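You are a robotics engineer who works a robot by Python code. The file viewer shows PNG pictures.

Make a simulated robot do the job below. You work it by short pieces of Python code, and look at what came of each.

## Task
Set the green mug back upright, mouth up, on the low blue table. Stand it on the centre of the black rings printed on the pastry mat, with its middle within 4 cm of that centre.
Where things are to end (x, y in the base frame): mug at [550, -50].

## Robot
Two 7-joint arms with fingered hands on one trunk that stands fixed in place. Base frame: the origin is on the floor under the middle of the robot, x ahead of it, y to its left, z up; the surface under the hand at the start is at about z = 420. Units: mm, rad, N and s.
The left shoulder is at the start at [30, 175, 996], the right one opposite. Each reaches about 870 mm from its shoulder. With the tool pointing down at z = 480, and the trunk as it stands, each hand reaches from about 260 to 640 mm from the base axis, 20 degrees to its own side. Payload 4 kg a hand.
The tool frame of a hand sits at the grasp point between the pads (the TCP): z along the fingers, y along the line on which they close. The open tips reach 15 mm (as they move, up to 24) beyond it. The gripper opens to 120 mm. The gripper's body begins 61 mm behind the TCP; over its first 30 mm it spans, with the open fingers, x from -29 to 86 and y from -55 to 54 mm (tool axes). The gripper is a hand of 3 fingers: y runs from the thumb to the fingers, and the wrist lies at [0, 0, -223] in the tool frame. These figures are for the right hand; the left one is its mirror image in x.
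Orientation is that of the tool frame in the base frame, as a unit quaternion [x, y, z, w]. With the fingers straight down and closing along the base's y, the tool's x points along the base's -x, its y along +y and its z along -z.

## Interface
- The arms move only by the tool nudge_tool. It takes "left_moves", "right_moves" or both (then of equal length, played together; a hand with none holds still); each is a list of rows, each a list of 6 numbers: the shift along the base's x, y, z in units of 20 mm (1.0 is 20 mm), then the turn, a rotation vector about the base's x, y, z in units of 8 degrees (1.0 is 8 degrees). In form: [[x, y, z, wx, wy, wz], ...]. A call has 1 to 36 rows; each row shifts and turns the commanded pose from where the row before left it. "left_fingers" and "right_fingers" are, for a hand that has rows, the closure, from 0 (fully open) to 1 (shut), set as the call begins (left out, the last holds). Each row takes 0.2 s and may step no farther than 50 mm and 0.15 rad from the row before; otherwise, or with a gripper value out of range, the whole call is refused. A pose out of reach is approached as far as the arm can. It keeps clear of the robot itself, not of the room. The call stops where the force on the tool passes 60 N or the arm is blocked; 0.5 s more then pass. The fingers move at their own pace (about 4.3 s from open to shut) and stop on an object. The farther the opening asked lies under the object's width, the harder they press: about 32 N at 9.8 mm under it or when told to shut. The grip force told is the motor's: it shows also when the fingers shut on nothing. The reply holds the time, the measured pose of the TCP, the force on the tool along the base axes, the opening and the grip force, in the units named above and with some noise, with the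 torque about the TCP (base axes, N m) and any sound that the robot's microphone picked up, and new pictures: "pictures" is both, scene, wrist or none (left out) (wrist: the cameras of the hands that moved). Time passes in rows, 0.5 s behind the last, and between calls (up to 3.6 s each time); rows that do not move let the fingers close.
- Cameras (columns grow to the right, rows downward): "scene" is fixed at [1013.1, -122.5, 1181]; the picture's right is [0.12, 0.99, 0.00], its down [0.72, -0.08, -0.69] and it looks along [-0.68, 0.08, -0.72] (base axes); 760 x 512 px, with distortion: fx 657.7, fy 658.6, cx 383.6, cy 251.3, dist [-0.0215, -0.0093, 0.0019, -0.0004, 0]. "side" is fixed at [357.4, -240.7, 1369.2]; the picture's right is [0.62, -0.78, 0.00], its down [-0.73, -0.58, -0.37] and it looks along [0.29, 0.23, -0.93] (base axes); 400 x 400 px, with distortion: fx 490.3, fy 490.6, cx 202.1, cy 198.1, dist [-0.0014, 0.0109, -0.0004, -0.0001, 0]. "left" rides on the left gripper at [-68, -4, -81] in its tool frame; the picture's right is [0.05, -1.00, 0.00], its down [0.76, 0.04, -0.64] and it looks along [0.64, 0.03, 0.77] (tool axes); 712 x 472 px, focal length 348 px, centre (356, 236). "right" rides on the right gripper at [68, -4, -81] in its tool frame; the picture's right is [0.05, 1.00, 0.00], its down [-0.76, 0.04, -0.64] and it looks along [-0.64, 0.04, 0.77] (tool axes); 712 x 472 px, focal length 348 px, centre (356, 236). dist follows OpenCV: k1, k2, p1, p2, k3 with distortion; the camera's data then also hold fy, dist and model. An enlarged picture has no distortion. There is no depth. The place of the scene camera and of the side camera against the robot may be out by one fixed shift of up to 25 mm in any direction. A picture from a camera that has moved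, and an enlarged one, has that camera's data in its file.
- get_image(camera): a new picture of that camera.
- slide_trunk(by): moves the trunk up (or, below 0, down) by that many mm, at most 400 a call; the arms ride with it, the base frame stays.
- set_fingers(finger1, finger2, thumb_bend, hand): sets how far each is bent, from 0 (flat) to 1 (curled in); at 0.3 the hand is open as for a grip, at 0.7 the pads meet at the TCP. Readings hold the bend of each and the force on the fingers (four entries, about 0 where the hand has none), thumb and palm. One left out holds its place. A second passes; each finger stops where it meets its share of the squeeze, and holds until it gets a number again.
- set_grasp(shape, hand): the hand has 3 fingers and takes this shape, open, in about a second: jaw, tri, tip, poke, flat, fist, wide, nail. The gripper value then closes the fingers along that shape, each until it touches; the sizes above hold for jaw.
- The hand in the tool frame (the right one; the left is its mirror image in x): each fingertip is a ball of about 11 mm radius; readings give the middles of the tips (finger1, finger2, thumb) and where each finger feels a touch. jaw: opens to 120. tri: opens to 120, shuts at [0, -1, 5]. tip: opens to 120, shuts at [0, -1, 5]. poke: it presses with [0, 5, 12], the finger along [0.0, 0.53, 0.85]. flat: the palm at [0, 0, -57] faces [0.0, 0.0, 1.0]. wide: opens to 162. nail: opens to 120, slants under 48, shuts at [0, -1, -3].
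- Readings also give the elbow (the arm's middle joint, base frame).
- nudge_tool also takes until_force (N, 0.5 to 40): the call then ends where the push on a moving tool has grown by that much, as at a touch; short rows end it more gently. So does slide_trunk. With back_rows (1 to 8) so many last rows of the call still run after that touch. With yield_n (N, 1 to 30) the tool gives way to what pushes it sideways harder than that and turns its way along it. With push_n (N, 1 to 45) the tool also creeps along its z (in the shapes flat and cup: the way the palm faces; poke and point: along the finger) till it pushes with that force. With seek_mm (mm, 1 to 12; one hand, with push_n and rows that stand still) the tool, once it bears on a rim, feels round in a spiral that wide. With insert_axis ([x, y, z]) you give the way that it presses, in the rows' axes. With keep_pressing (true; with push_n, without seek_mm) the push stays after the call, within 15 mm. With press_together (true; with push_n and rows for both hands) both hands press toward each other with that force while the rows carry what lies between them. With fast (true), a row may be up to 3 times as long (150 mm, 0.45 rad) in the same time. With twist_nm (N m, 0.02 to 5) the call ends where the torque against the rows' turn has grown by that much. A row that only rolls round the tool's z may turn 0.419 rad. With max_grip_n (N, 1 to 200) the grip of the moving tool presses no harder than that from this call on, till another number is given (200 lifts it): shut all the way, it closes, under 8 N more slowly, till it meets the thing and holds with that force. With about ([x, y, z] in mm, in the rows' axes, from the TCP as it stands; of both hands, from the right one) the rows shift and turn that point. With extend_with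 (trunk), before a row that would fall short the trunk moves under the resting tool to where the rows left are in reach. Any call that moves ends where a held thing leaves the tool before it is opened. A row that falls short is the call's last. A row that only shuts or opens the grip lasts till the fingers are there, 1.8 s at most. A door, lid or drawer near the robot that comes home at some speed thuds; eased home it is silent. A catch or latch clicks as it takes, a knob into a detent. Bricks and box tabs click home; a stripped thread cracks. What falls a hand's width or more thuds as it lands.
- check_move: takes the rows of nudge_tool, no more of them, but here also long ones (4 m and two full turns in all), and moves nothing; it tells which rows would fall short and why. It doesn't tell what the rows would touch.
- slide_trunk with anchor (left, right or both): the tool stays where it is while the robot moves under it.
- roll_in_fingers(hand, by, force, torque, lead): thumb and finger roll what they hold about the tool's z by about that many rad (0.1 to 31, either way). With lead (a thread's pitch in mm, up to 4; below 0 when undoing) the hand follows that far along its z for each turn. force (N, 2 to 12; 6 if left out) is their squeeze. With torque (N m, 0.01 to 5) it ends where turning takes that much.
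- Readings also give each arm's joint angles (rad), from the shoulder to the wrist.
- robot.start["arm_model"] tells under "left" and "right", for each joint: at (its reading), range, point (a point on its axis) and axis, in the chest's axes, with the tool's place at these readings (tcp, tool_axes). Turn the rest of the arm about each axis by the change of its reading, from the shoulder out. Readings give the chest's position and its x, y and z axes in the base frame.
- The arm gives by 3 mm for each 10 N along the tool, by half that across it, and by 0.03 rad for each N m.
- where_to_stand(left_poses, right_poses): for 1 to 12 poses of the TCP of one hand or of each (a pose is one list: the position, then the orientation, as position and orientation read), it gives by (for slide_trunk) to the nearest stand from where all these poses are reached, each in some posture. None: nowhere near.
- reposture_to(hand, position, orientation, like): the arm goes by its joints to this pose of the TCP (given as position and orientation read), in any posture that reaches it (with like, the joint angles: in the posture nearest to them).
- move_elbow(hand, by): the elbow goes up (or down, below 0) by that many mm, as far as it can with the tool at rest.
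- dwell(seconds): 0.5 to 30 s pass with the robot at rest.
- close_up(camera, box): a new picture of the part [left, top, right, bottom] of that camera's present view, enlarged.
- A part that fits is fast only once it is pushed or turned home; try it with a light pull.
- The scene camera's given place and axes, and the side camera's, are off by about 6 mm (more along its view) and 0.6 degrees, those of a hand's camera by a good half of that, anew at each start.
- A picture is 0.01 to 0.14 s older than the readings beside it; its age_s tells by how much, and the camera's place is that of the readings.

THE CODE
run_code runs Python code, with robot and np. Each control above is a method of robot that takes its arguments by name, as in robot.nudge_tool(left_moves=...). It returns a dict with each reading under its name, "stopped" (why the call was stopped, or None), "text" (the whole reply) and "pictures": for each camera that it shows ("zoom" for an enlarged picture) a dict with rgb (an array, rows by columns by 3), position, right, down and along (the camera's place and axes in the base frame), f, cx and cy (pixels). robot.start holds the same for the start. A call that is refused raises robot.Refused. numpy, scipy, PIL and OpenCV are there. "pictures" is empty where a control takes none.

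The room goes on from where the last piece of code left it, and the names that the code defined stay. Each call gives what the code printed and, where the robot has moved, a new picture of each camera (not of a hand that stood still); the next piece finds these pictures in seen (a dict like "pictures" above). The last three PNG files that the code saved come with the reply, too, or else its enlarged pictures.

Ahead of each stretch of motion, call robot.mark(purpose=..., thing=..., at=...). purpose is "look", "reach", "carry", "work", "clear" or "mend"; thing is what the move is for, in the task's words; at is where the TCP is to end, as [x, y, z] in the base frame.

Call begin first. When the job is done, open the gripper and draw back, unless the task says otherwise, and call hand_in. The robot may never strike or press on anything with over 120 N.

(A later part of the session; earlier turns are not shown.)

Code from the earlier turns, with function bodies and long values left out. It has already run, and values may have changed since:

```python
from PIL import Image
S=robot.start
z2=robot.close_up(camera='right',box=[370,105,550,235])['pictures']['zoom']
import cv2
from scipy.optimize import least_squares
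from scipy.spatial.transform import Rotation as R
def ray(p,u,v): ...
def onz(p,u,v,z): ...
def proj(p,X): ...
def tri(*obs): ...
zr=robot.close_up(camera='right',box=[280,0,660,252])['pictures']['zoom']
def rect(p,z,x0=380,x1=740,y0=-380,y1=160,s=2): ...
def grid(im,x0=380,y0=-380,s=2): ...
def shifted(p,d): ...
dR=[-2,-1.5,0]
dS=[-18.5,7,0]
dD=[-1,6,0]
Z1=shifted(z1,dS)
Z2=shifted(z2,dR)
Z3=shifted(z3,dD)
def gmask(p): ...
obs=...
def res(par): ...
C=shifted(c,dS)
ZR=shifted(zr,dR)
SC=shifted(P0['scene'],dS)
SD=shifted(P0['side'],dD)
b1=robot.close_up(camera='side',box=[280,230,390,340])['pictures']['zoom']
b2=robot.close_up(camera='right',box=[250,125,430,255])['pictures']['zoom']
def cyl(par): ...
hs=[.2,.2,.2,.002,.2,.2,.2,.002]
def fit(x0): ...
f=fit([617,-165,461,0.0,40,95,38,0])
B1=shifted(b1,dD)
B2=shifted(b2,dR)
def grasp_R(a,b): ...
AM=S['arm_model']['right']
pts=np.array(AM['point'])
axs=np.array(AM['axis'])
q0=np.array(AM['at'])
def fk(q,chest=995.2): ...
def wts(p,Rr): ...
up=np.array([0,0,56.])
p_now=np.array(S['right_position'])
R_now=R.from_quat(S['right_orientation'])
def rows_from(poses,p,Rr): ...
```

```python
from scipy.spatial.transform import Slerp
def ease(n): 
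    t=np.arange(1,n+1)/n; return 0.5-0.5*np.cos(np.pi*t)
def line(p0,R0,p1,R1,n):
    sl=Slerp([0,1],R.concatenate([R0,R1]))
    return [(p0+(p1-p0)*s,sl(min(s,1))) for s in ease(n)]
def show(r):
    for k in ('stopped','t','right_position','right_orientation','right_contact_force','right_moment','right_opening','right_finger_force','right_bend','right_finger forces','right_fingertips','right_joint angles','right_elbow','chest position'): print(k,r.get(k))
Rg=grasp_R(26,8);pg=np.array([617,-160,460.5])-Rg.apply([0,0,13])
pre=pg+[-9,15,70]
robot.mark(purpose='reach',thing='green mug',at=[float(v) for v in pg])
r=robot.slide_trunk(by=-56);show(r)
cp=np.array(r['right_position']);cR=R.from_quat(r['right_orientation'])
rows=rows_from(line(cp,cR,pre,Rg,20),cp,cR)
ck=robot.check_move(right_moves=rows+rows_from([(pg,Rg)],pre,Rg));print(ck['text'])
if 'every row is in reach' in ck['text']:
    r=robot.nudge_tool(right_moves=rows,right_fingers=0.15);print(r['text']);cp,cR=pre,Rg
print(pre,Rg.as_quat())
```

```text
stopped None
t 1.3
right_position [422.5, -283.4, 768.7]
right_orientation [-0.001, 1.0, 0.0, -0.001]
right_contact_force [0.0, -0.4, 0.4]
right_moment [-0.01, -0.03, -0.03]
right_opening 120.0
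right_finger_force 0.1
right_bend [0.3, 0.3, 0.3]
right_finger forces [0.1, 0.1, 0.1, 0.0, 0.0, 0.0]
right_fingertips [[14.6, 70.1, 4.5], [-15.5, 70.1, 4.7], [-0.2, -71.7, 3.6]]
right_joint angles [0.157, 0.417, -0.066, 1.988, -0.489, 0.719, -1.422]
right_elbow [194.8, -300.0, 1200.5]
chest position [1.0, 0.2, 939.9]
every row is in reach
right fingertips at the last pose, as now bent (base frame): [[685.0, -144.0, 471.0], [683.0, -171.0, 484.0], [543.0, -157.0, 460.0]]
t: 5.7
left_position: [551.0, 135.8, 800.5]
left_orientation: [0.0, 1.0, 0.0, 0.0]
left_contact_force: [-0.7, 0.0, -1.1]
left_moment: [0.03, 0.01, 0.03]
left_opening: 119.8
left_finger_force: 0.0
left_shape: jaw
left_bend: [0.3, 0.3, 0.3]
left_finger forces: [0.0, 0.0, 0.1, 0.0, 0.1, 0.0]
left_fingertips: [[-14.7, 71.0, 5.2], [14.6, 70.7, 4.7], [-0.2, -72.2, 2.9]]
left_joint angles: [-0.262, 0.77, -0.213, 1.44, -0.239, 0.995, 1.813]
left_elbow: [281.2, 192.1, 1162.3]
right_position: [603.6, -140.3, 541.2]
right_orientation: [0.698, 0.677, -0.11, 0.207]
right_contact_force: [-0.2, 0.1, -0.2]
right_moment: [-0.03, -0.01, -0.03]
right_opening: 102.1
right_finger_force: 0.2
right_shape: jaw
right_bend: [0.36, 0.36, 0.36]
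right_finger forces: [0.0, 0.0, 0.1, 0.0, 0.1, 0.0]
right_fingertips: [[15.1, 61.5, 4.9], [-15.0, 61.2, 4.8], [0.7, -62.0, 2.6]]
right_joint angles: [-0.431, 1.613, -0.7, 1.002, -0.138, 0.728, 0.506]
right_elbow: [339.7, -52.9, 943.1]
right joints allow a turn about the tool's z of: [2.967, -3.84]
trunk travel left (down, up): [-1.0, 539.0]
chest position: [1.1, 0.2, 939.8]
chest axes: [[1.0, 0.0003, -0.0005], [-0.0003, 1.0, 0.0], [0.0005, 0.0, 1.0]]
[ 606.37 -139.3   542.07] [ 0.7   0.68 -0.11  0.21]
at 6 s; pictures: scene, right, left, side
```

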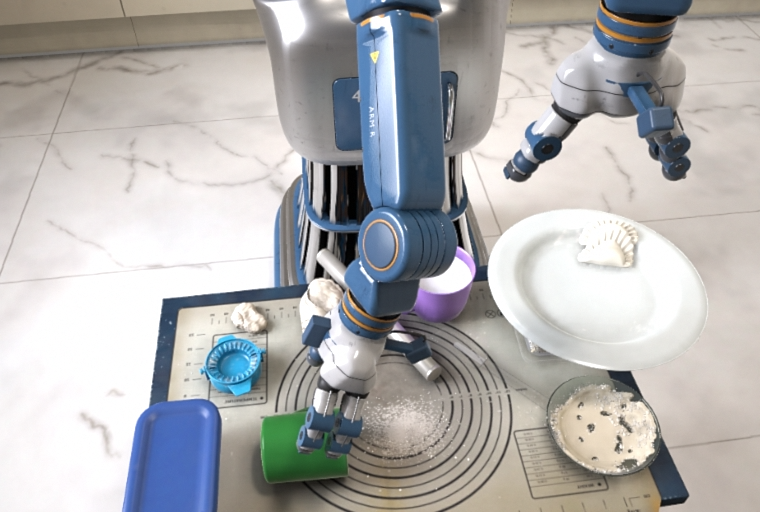

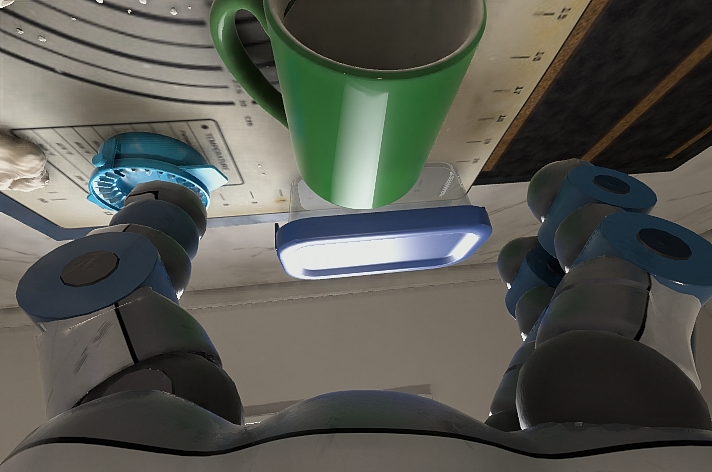

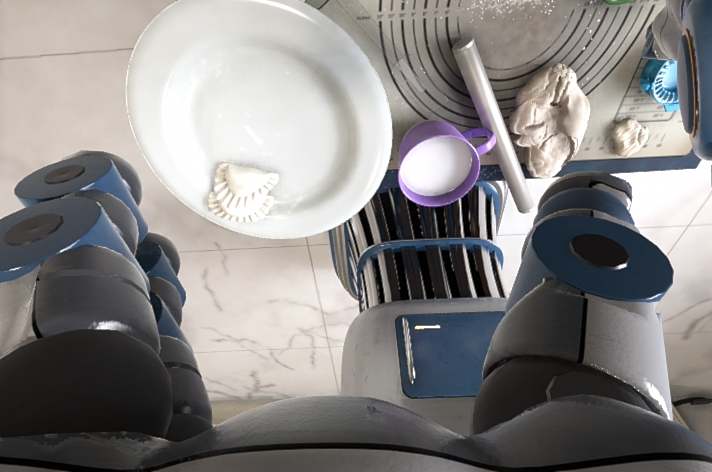

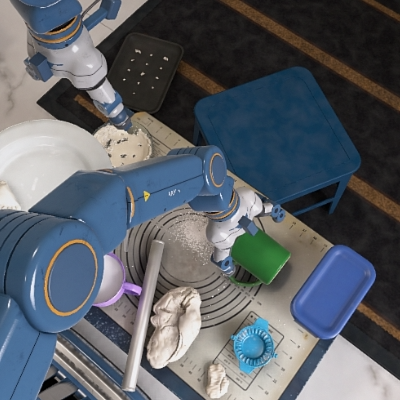

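```python
W=seen['right'];im=W['rgb'].copy()
for u,v in proj(W,cyl(f.x)): cv2.circle(im,(int(u),int(v)),1,(255,0,0),-1)
Image.fromarray(im).resize((1424,944),Image.LANCZOS).save('a.png')
e1=robot.close_up(camera='scene',box=[230,280,500,490]);E1=shifted(e1['pictures']['zoom'],dS)
E2=shifted(robot.close_up(camera='side',box=[185,170,305,290])['pictures']['zoom'],dD)
Image.fromarray(E1['rgb']).save('b.png');Image.fromarray(E2['rgb']).resize((800,800),Image.LANCZOS).save('c.png')
tp=np.array(r['right_position']);tR=R.from_quat(r['right_orientation'])
X,e=tri((SC,317,329),(SD,278,213));print(X,e,tR.inv().apply(X-tp))
print(W['position'],tp+tR.apply([68,-4,-81]),e1['text'])
```

```text
[ 619.8 -150.6  683.6] [16.7, 16.7] [ -70.04   35.95 -120.2 ]
[594.3 -45.4 583.5] [593.43 -43.71 583.26] 2.43 times; it has an f, cx and cy of its own
at 6 s; pictures: a.png, b.png, c.png
```

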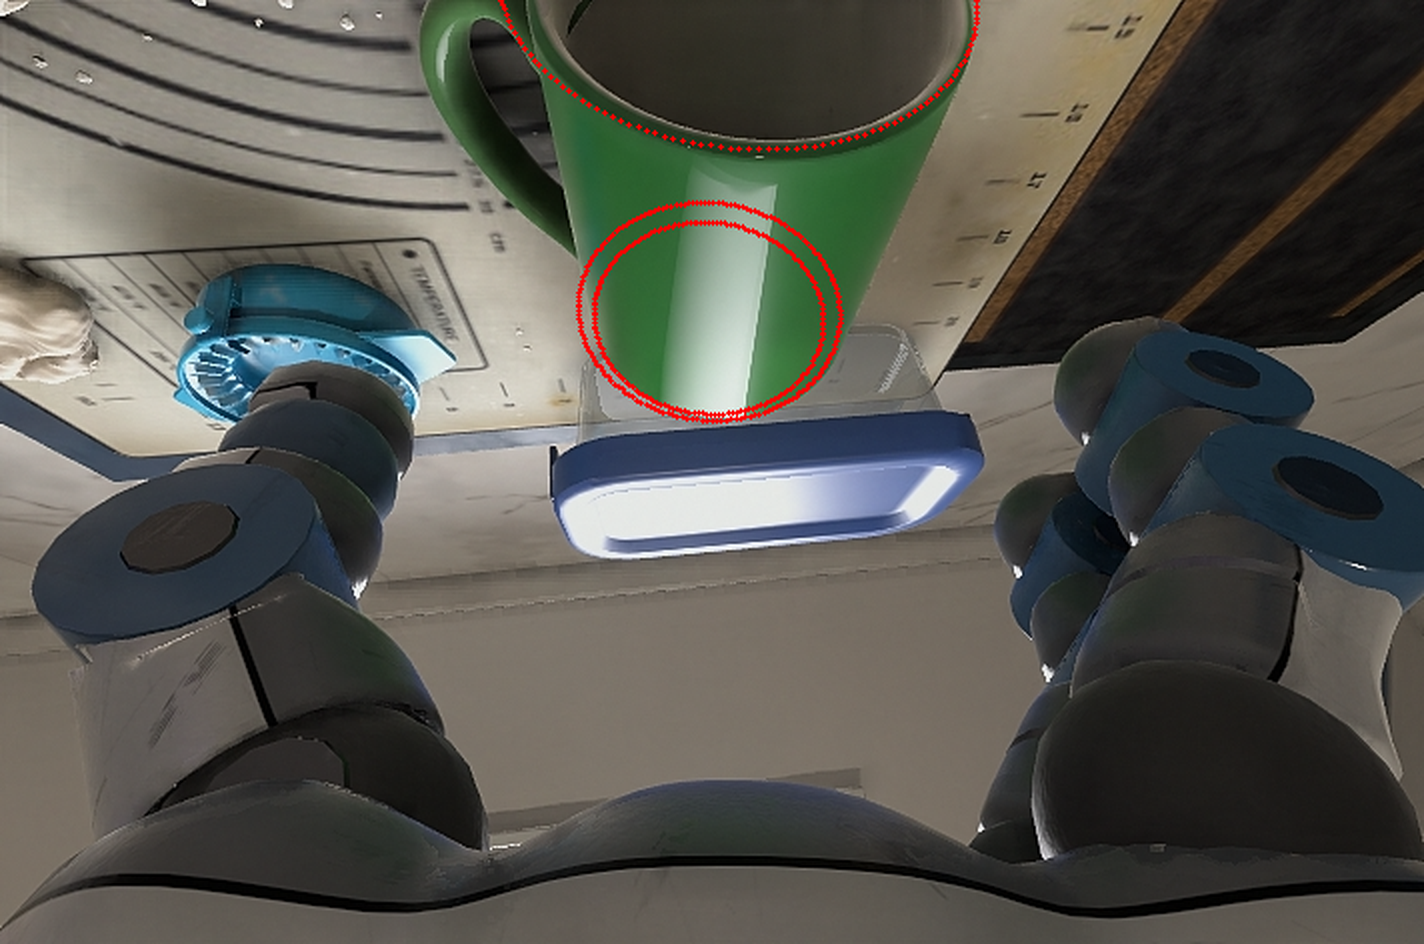

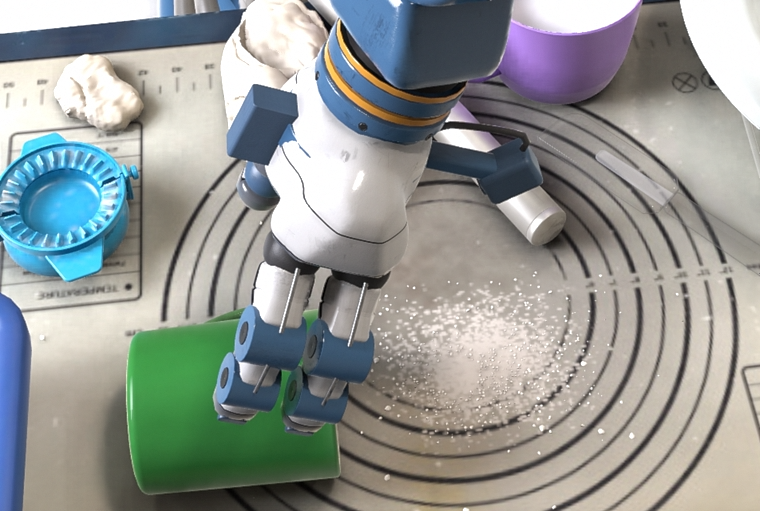

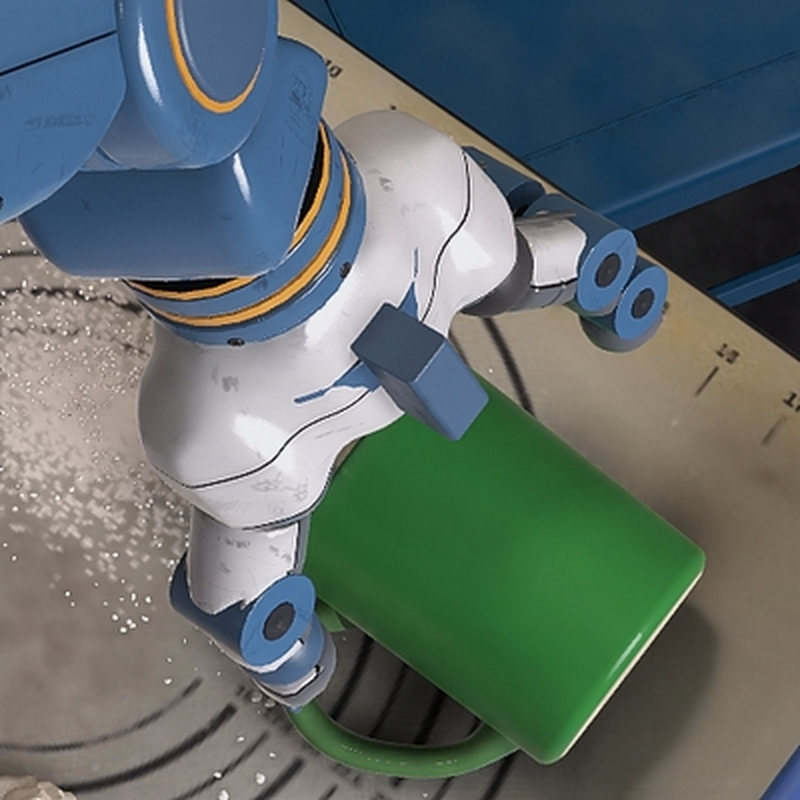

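```python
for o in (((E1,262,124),(E2,210,185)),((E1,268,163),(E2,244,199)),((E1,229,150),(E2,228,219))):
    X,e=tri(*o);print(X,e,tR.inv().apply(X-tp))
obs_all=list(obs)
obs=obs_all+[(W,[(u/2,v/2) for u,v in [(548,110),(560,180),(575,265),(600,380),(660,413),(720,418),(790,397),(850,330),(900,215),(945,115),(975,35),(528,10)]])]*2
f2=fit(f.x);print(f2.x,np.degrees(f2.x[[3,7]]),f2.fun[-12:])
obs=obs_all
print('cm',onz(W,497/2,241/2,421),onz(Z2,136,78,421),tri((W,497/2,241/2),(z2,136,78)))
print('dot',onz(W,411/2,254/2,421),onz(ZR,224,196,421),tri((W,411/2,254/2),(zr,224,196)))
# rim seen from hand camera
rim=[(545,45),(580,95),(640,130),(700,148),(760,154),(830,146),(900,120),(950,80),(975,30),(530,10)]
def rr_(x):
    out=[]
    for u,v in rim:
        o,d=ray(W,u/2,v/2);X=o+d*(-119.5-o[1])/d[1];out.append(np.hypot(X[0]-x[0],X[2]-x[1])-x[2])
    return out
g=least_squares(rr_,[617,460,40]);print(g.x,g.fun)
print(robot.get_image(camera='right').keys())
```

```text
[ 590.3 -137.6  644.4] [1.4, 1.4] [-43.12   1.28 -94.73]
[ 599.4 -144.4  627.3] [9.3, 9.3] [-41.27   7.88 -75.38]
[ 588.1 -152.4  625.6] [1.0, 1.0] [-48.4   -3.56 -71.8 ]
[ 617.96 -164.79  460.45   -0.02   38.71   94.92   37.83    0.01] [-1.37  0.8 ] [ 1.7   1.52  1.41 -2.04 -0.51  0.83  1.16 -1.15 -0.77 -0.79  0.25  1.25]
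cm [ 553.46 -220.32  421.  ] [ 550.68 -217.44  421.  ] (array([ 553. , -216.8,  423.3]), [1.3, 1.3])
dot [ 525.81 -224.05  421.  ] [ 519.7  -221.53  421.  ] (array([ 524. , -221.4,  421.5]), [2.7, 2.7])
[618.79 463.59  37.26] [-0.64  0.52  0.52  0.41  0.15 -0.44 -0.75 -0.36  0.81 -0.22]
dict_keys(['stopped', 'text', 'taken', 'pictures'])
at 6 s; pictures: none, as the robot has not moved
```

```python
Rg2=R.from_euler('z',-1,degrees=True)*Rg
mugpt=np.array([618,-160.5,461]);pg=mugpt-Rg2.apply([0,0,7])
cp=np.array([604.2,-140.3,541.4])
rows=rows_from(line(cp,cR,pg,Rg2,10),cp,cR)
ck=robot.check_move(right_moves=rows);print(ck['text'],pg)
if 'every row is in reach' in ck['text']:
    robot.mark(purpose='reach',thing='green mug',at=[float(v) for v in pg])
    r=robot.nudge_tool(right_moves=rows,until_force=4);show(r);cp,cR=pg,Rg2
```

```text
every row is in reach
right fingertips at the last pose, as now bent (base frame): [[680.0, -147.0, 466.0], [677.0, -174.0, 479.0], [556.0, -158.0, 457.0]] [ 617.18 -157.42  467.23]
stopped None
t 9.3
right_position [617.9, -157.4, 467.2]
right_orientation [0.703, 0.671, -0.114, 0.206]
right_contact_force [0.2, -0.7, 0.8]
right_moment [0.0, 0.01, 0.01]
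right_opening 102.1
right_finger_force 0.1
right_bend [0.36, 0.36, 0.36]
right_finger forces [0.1, 0.0, 0.0, 0.0, 0.0, 0.0]
right_fingertips [[15.1, 61.5, 4.9], [-15.0, 61.2, 4.8], [0.7, -62.0, 2.6]]
right_joint angles [-0.225, 1.859, -0.714, 0.562, -0.147, 0.862, 0.518]
right_elbow [339.2, -91.2, 842.8]
chest position [1.1, 0.2, 939.8]
at 9 s; pictures: scene, right, side
```

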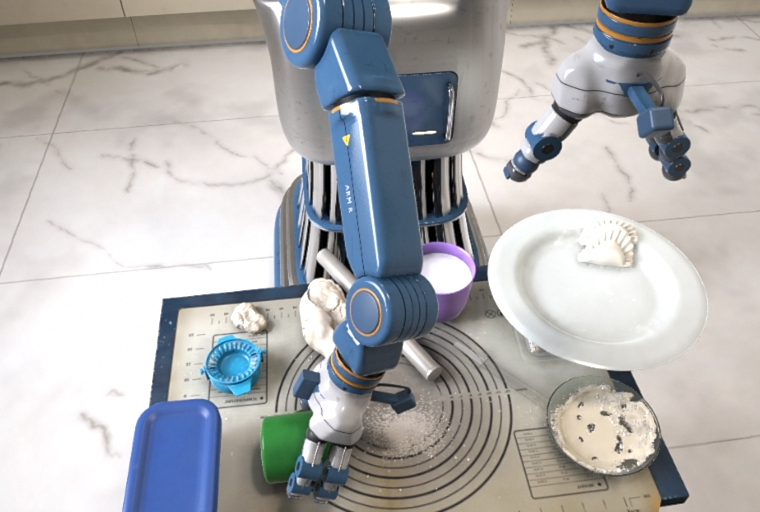

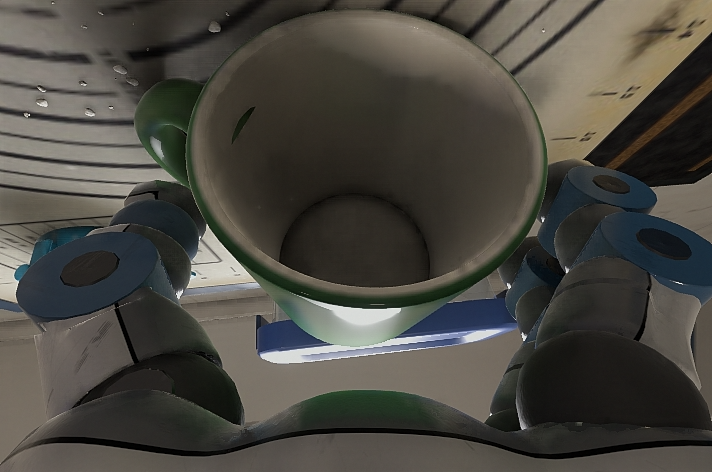

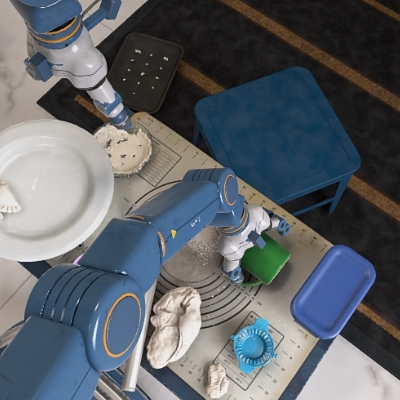

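```python
W_open=seen['right'];r_open=r
robot.mark(purpose='reach',thing='green mug',at=[float(v) for v in pg])
r=robot.nudge_tool(right_moves=[[0]*6]*4,right_fingers=0.6,max_grip_n=28);show(r)
```

```text
stopped None
t 11.6
right_position [618.3, -157.5, 466.7]
right_orientation [0.704, 0.671, -0.112, 0.205]
right_contact_force [0.5, 0.4, -1.3]
right_moment [0.04, -0.03, -0.01]
right_opening 69.5
right_finger_force 27.6
right_bend [0.46, 0.47, 0.47]
right_finger forces [13.9, 12.5, 0.1, 0.1, 27.0, 0.0]
right_fingertips [[16.0, 46.4, 5.3], [-14.2, 45.4, 4.8], [0.6, -45.5, 3.1]]
right_joint angles [-0.223, 1.861, -0.714, 0.559, -0.147, 0.862, 0.518]
right_elbow [339.2, -91.2, 842.8]
chest position [1.3, 0.2, 939.8]
at 12 s; pictures: scene, right, side
```

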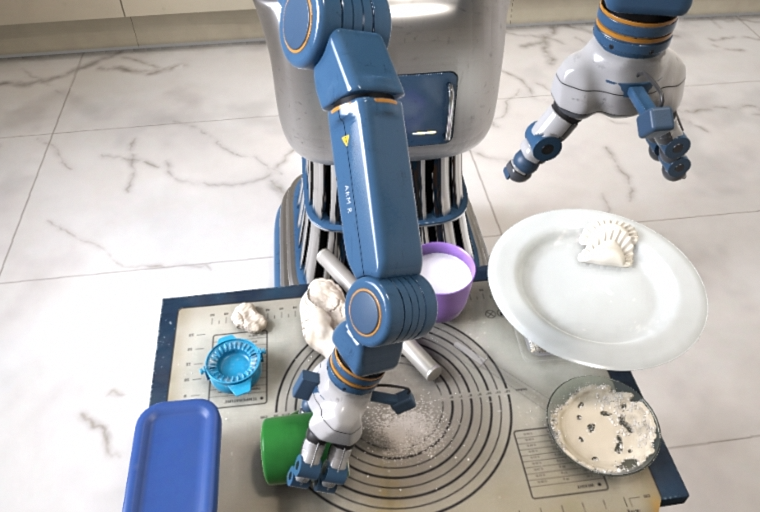

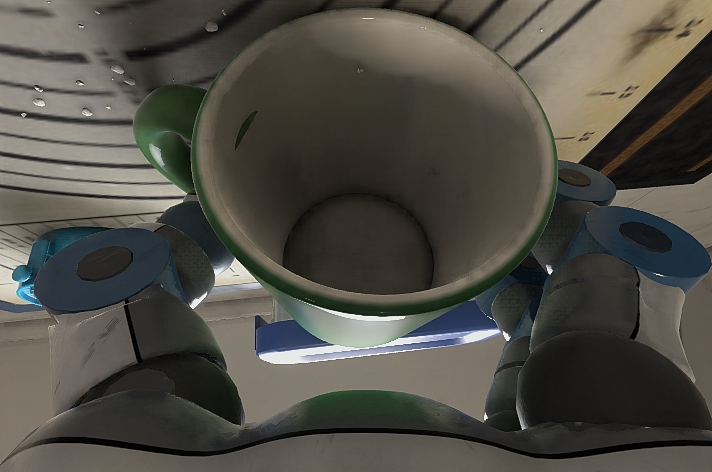

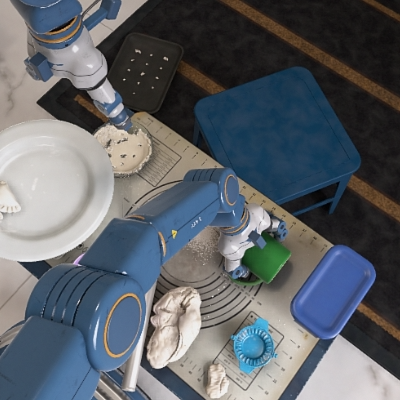

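```python
W_grip=seen['right'];r_grip=r
off=np.array([0,0,6.])
Rp=R.from_euler('z',3,degrees=True)*R.from_euler('x',89,degrees=True)*Rg
m0=cp+cR.apply(off);m1=np.array([552,-52,511.])
ctrl=[m0,m0+[-4,0,95],m1+[12,-12,65],m1]
sl=Slerp([0,1],R.concatenate([cR,Rp]));poses=[];n=28
for i,s in enumerate(ease(n)):
    m=(1-s)**3*ctrl[0]+3*s*(1-s)**2*ctrl[1]+3*s*s*(1-s)*ctrl[2]+s**3*ctrl[3]
    t=np.clip((i+1-5)/(n-5),0,1);Rr=sl(0.5-0.5*np.cos(np.pi*t));poses.append((m-Rr.apply(off),Rr))
    if i%3==0: print(m,np.degrees((Rr*cR.inv()).magnitude()).round())
rows=rows_from(poses,cp,cR)
ck=robot.check_move(right_moves=rows+[[0,0,-2.2,0,0,0]]);print(ck['text'])
if 'every row is in reach' in ck['text']:
    robot.mark(purpose='carry',thing='green mug',at=[float(v) for v in poses[-1][0]-[0,0,38]])
    r=robot.nudge_tool(right_moves=rows);show(r);cp,cR=poses[-1]
```

```text
[ 617.84 -160.06  462.78] 0.0
[ 616.96 -159.37  475.44] 0.0
[ 613.44 -154.44  498.72] 2.0
[ 605.36 -141.06  524.13] 10.0
[ 592.75 -119.01  542.83] 24.0
[578.25 -93.52 549.16] 41.0
[565.57 -71.92 542.92] 59.0
[557.17 -58.69 529.28] 75.0
[553.1  -53.2  516.27] 85.0
[552. -52. 511.] 89.0
every row is in reach
right fingertips at the last pose, as now bent (base frame): [[600.0, -50.0, 483.0], [598.0, -64.0, 455.0], [506.0, -51.0, 469.0]]
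stopped None
t 18.2
right_position [550.5, -57.6, 516.7]
right_orientation [0.632, 0.575, 0.385, -0.349]
right_contact_force [-0.3, -0.4, -2.9]
right_moment [-0.01, -0.04, -0.01]
right_opening 68.1
right_finger_force 27.9
right_bend [0.46, 0.48, 0.47]
right_finger forces [14.4, 13.7, 0.1, 0.1, 27.5, 0.0]
right_fingertips [[15.0, 46.7, 5.2], [-15.2, 44.0, 4.4], [0.2, -44.4, 2.2]]
right_joint angles [0.602, 1.658, 0.529, 0.946, 0.178, 0.887, -0.621]
right_elbow [311.8, -314.1, 825.1]
chest position [1.2, 0.2, 939.8]
at 18 s; pictures: scene, right, side
```

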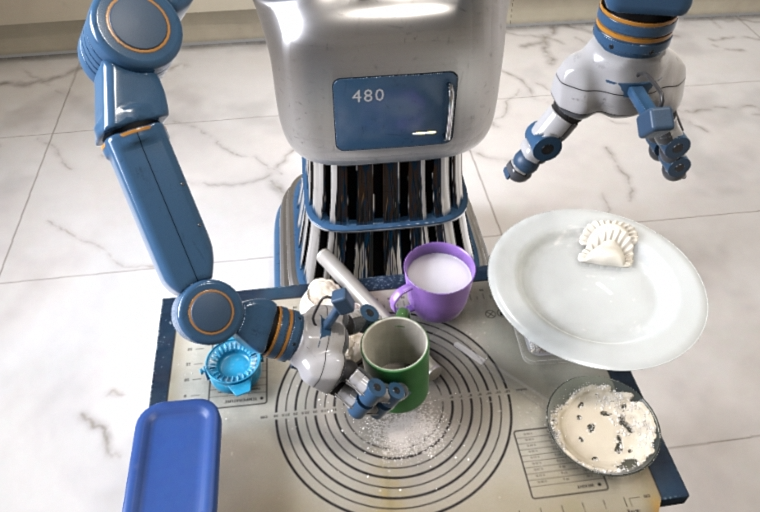

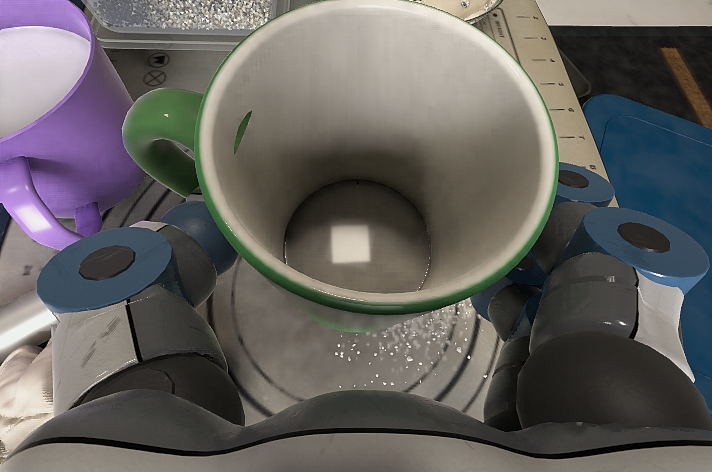

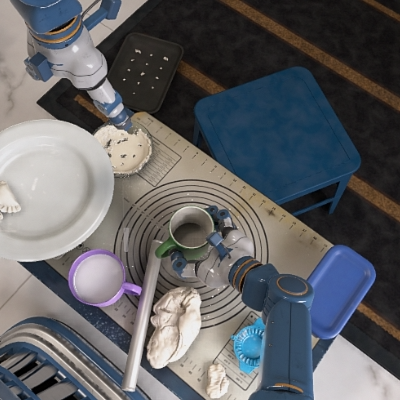

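```python
W_up=robot.get_image(camera='right')['pictures']['right'];r_up=r
def gam(im,g=0.7): return (255*(im/255.)**g).astype(np.uint8)
Image.fromarray(gam(W_open['rgb'])[0:360,160:580]).resize((1260,1080),Image.LANCZOS).save('a.png')
Image.fromarray(gam(W_up['rgb'],0.85)[0:360,160:580]).resize((1260,1080),Image.LANCZOS).save('b.png')
E1=shifted(robot.close_up(camera='scene',box=[310,300,490,420])['pictures']['zoom'],dS)
E2=shifted(robot.close_up(camera='side',box=[140,185,240,285])['pictures']['zoom'],dD)
cv=np.zeros((512,1160,3),np.uint8);cv[:E1['rgb'].shape[0],:760]=E1['rgb'];cv[:400,760:]=E2['rgb'];Image.fromarray(cv).save('c.png')
```

```text
at 18 s; pictures: a.png, b.png, c.png
```

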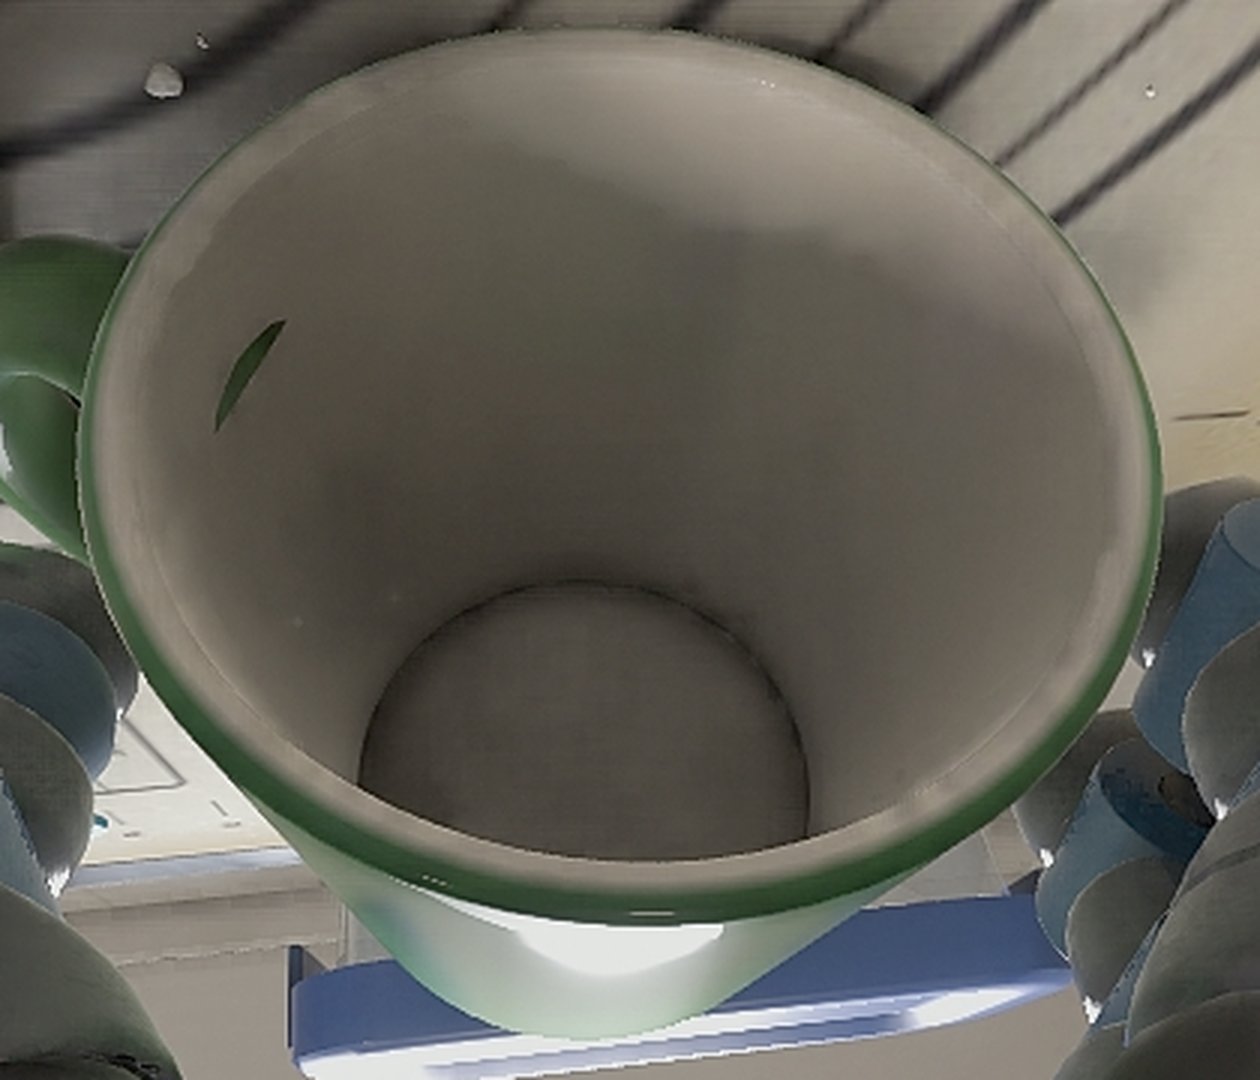

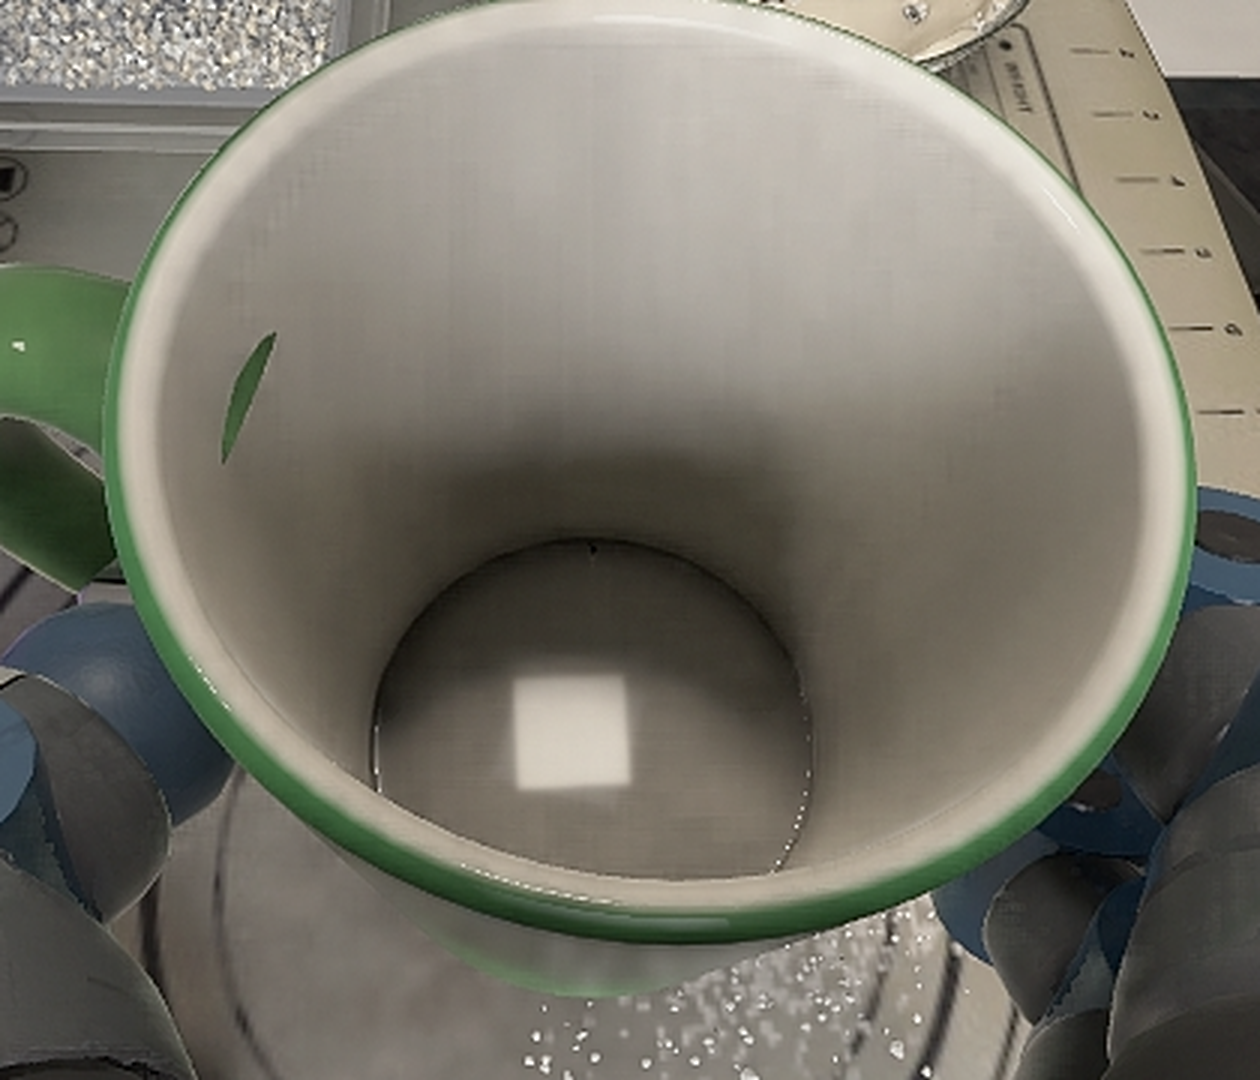

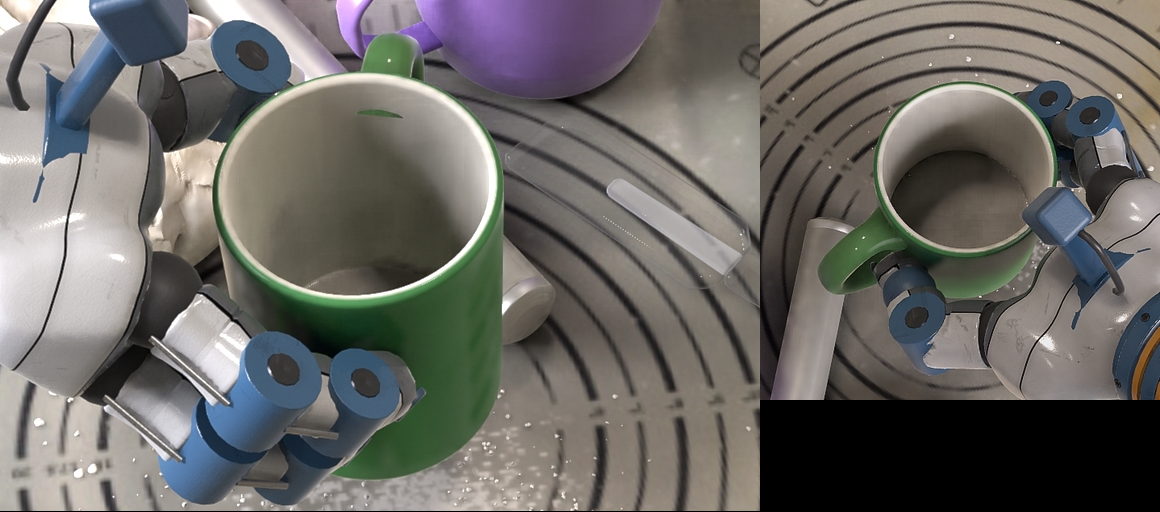

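```python
def cv_(pts): return [((u+.5)/3-.5+160,(v+.5)/3-.5) for u,v in pts]
def rimpts(p):
    im=cv2.GaussianBlur(p['rgb'].astype(np.float32),(0,0),0.6);gr=(im[...,1]-im[...,0])/(im.sum(2)+10)
    out=[]
    for t in np.radians(np.arange(0,360,6)):
        rs=np.arange(125,200,.25);u=372+rs*np.cos(t);v=152+rs*np.sin(t)
        ok=v>0
        if 175<np.degrees(t)<215: ok&=rs>155
        val=cv2.remap(gr,u[ok][None].astype(np.float32),v[ok][None].astype(np.float32),cv2.INTER_LINEAR)[0]
        k=np.nonzero(val>0.02)[0]
        if len(k): out.append((u[ok][k[0]],v[ok][k[0]]))
    return out
fl_open=cv_([(361,770),(380,700),(430,633),(500,592),(580,578),(660,594),(730,635),(785,705),(808,790)])
fl_up=cv_([(378,780),(376,720),(400,642),(455,580),(520,548),(590,538),(680,558),(750,607),(800,688),(811,770),(797,828),(778,866)])
def pose_fit(p,rim,fl,c0,ax0,rf=None,rr0=37.0,D=87):
    ax0=np.array(ax0,float);e1=np.array([1.,0,0]);e2=np.cross(ax0,e1)
    def un(x):
        a=ax0+x[3]*e1+x[4]*e2;return x[:3],a/np.linalg.norm(a)
    def rs(x):
        c_,a=un(x);out=[]
        for pts_,cc,rad in ((rim,c_,rr0),(fl,c_-D*a,x[5] if rf is None else rf)):
            for u,v in pts_:
                o,d=ray(p,u,v);X=o+d*((cc-o)@a)/(d@a);out.append(np.linalg.norm(X-cc)-rad)
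        return out
    g=least_squares(rs,list(c0)+[0,0,32],loss='soft_l1',f_scale=.3);c_,a=un(g.x)
    print(c_,np.degrees(np.arcsin(a)),g.x[5],np.abs(g.fun).mean(),len(rim));return c_,a,g.x[5]
co,ao,rf=pose_fit(W_open,rimpts(W_open),fl_open,[618,-118,461],[0,1,0])
cu,au,_=pose_fit(W_up,rimpts(W_up),fl_up,[552,-52,555],[0,0,1])
cu,au,_=pose_fit(W_up,rimpts(W_up),fl_up,[552,-52,555],[0,0,1],rf=rf)
print('base',cu-95*au)
print('rim by fixed cams',tri((E1,359,184),(E2,206,169)))
print(cp,(R.from_quat(r['right_orientation'])*cR.inv()).as_rotvec(degrees=True))
```

```text
[ 619.49 -119.94  458.91] [ 0.35 88.69  1.26] 32.99888839974331 0.060490687101129634 38
[555.33 -50.65 554.29] [-0.17 -4.34 85.66] 32.71304652414799 0.105799166031803 47
[555.35 -50.65 554.29] [-0.05 -4.2  85.8 ] 32.0 0.1069343668738968 47
base [555.43 -43.7  459.55]
rim by fixed cams (array([553.9, -51.7, 559.4]), [1.4, 1.4])
[551.53 -57.33 513.72] [-0.39  0.08 -0.47]
at 18 s; pictures: none, as the robot has not moved
```

```python
Rp2=R.from_euler('x',-4.1,degrees=True)*cR
m0=cp+cR.apply(off);sl=Slerp([0,1],R.concatenate([cR,Rp2]));poses=[]
dz=np.cumsum([3,5,5,5,5,5,4,3,2.5,2,1.5,1.5,1.5,1.5,1.5,1.5,1.5])
for i,d in enumerate(dz):
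    s=min(1,d/28);Rr=sl(s);poses.append((m0+[-1*s,-4.5*s,-d]-Rr.apply(off),Rr))
rows=rows_from(poses,cp,cR)
ck=robot.check_move(right_moves=rows);print(ck['text'])
if 'every row is in reach' in ck['text']:
    robot.mark(purpose='carry',thing='green mug',at=[550.,-62.,475.])
    r=robot.nudge_tool(right_moves=rows,until_force=3.5);show(r)
```

```text
every row is in reach
right fingertips at the last pose, as now bent (base frame): [[599.0, -54.0, 476.0], [594.0, -70.0, 449.0], [506.0, -55.0, 463.0]]
stopped stopped in row 13 (right hand): the force on the tool changed by as much as was asked; the commanded pose now lies on the row's line, as far along as the tool got
t 21.4
right_position [551.7, -62.3, 473.6]
right_orientation [0.642, 0.59, 0.363, -0.329]
right_contact_force [-0.5, -0.2, -0.7]
right_moment [-0.03, 0.12, -0.01]
right_opening 68.1
right_finger_force 27.8
right_bend [0.46, 0.48, 0.47]
right_finger forces [13.9, 13.6, 0.0, 0.1, 27.9, 0.1]
right_fingertips [[15.0, 46.7, 5.2], [-15.2, 44.0, 4.4], [0.2, -44.4, 2.2]]
right_joint angles [0.564, 1.745, 0.487, 0.801, 0.154, 0.902, -0.623]
right_elbow [312.6, -293.3, 800.5]
chest position [1.1, 0.2, 939.8]
at 21 s; pictures: scene, right, side
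```

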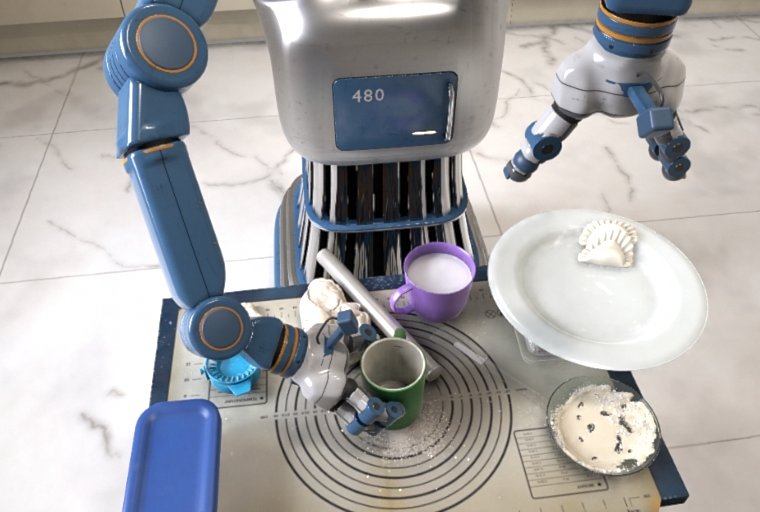

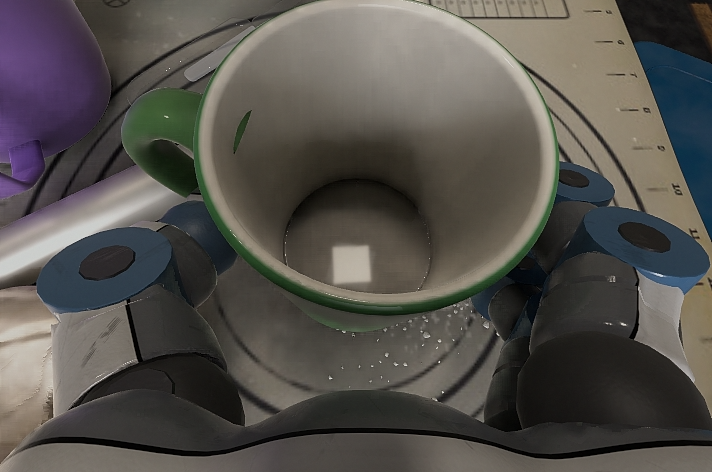

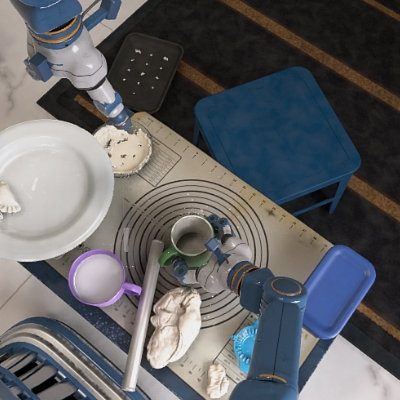

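```python
Wd=seen['right']
cd,ad,_=pose_fit(Wd,rimpts(Wd),fl_up,[552,-52,515],[0,0,1]);print('base',cd-95*ad)
E1=shifted(robot.close_up(camera='scene',box=[320,315,500,435])['pictures']['zoom'],dS)
E2=shifted(robot.close_up(camera='side',box=[140,210,220,290])['pictures']['zoom'],dD)
E3=robot.close_up(camera='left',box=[430,0,610,120])['pictures']['zoom']
Image.fromarray(E1['rgb']).save('a.png');Image.fromarray(E2['rgb']).resize((800,800),Image.LANCZOS).save('b.png');Image.fromarray(E3['rgb']).save('c.png')
```

```text
[555.52 -52.56 512.31] [-0.02 -0.32 89.68] 32.65027532082061 0.11021463062680233 45
base [555.55 -52.03 417.32]
at 21 s; pictures: a.png, b.png, c.png
```

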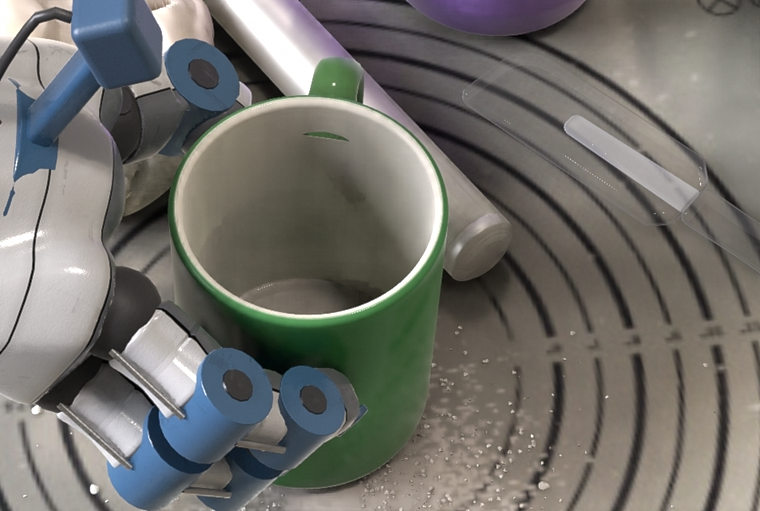

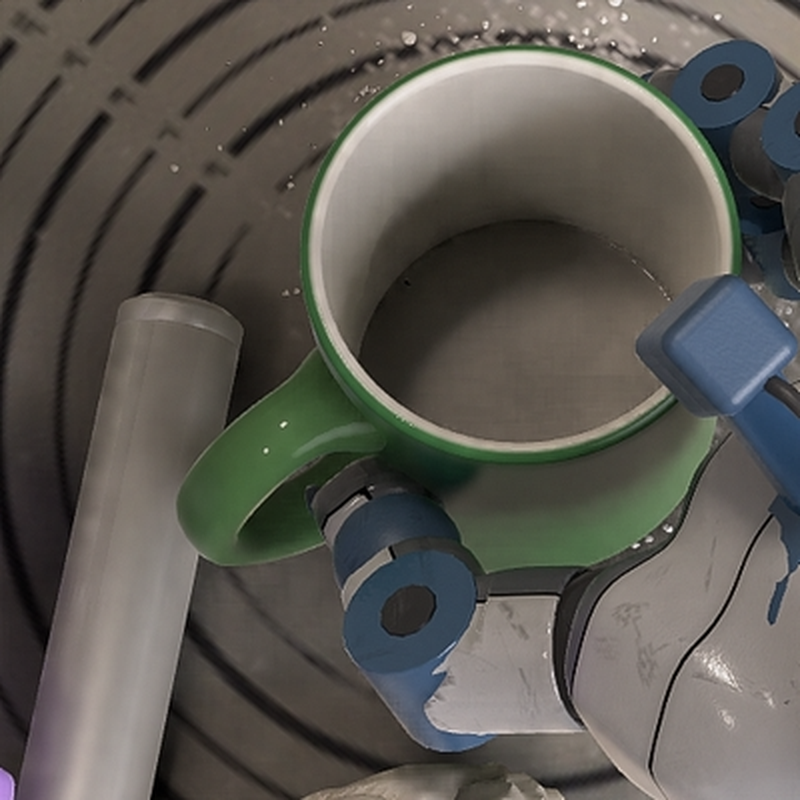

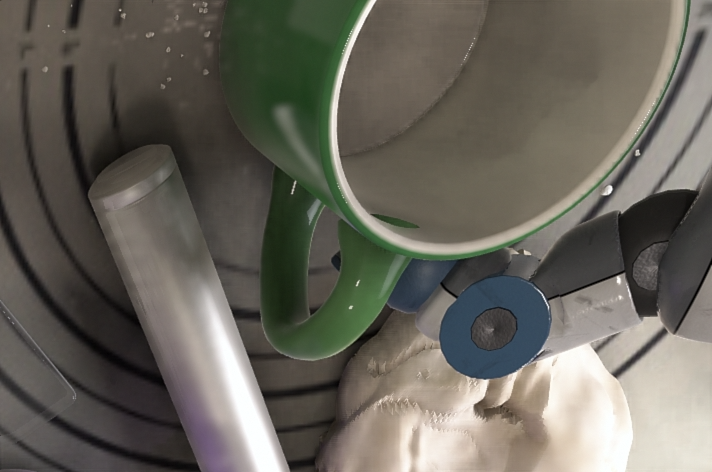

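```python
cp=np.array(r['right_position']);cR=R.from_quat(r['right_orientation']);zt=cR.apply([0,0,1.])
p1=cp-55*zt;p2=p1+[-25,-65,105]
rows1=[[0.]*6]*5+rows_from([(cp-d*zt,cR) for d in (2,6,13,22,33,44,55)],cp,cR)
rows2=rows_from(line(p1,cR,p2,cR,8),p1,cR)
ck=robot.check_move(right_moves=rows1+rows2);print(ck['text'])
if 'every row is in reach' in ck['text']:
    robot.mark(purpose='clear',thing='green mug',at=[float(v) for v in p2])
    r=robot.nudge_tool(right_moves=rows1,right_fingers=0.24);show(r)
    if r['stopped'] is None and max(r['right_finger forces'])<1:
        r=robot.nudge_tool(right_moves=rows2,right_fingers=0);show(r)
```

```text
every row is in reach
right fingertips at the last pose, as now bent (base frame): [[569.0, -166.0, 618.0], [565.0, -182.0, 592.0], [477.0, -167.0, 606.0]]
stopped None
t 25.1
right_position [547.5, -110.5, 502.7]
right_orientation [0.642, 0.59, 0.364, -0.327]
right_contact_force [-0.6, 0.5, 0.8]
right_moment [-0.01, 0.01, 0.02]
right_opening 92.4
right_finger_force 0.0
right_bend [0.39, 0.39, 0.4]
right_finger forces [0.0, 0.1, 0.0, 0.0, 0.1, 0.1]
right_fingertips [[15.6, 56.1, 5.2], [-15.9, 56.7, 4.9], [-0.1, -58.3, 3.0]]
right_joint angles [0.644, 1.625, 0.476, 0.92, 0.148, 0.927, -0.632]
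right_elbow [303.1, -333.5, 831.2]
chest position [1.1, 0.2, 939.8]
stopped None
t 27.7
right_position [520.9, -172.8, 606.5]
right_orientation [0.642, 0.59, 0.364, -0.327]
right_contact_force [0.1, -0.9, -0.9]
right_moment [-0.02, 0.01, 0.0]
right_opening 118.0
right_finger_force 0.0
right_bend [0.3, 0.3, 0.31]
right_finger forces [0.0, 0.1, 0.1, 0.0, 0.0, 0.0]
right_fingertips [[15.7, 70.5, 3.6], [-15.0, 70.6, 4.6], [0.1, -72.0, 2.9]]
right_joint angles [0.778, 1.272, 0.497, 1.302, 0.171, 0.916, -0.604]
right_elbow [275.3, -403.4, 925.0]
chest position [1.0, 0.2, 939.8]
at 28 s; pictures: scene, right, side
```

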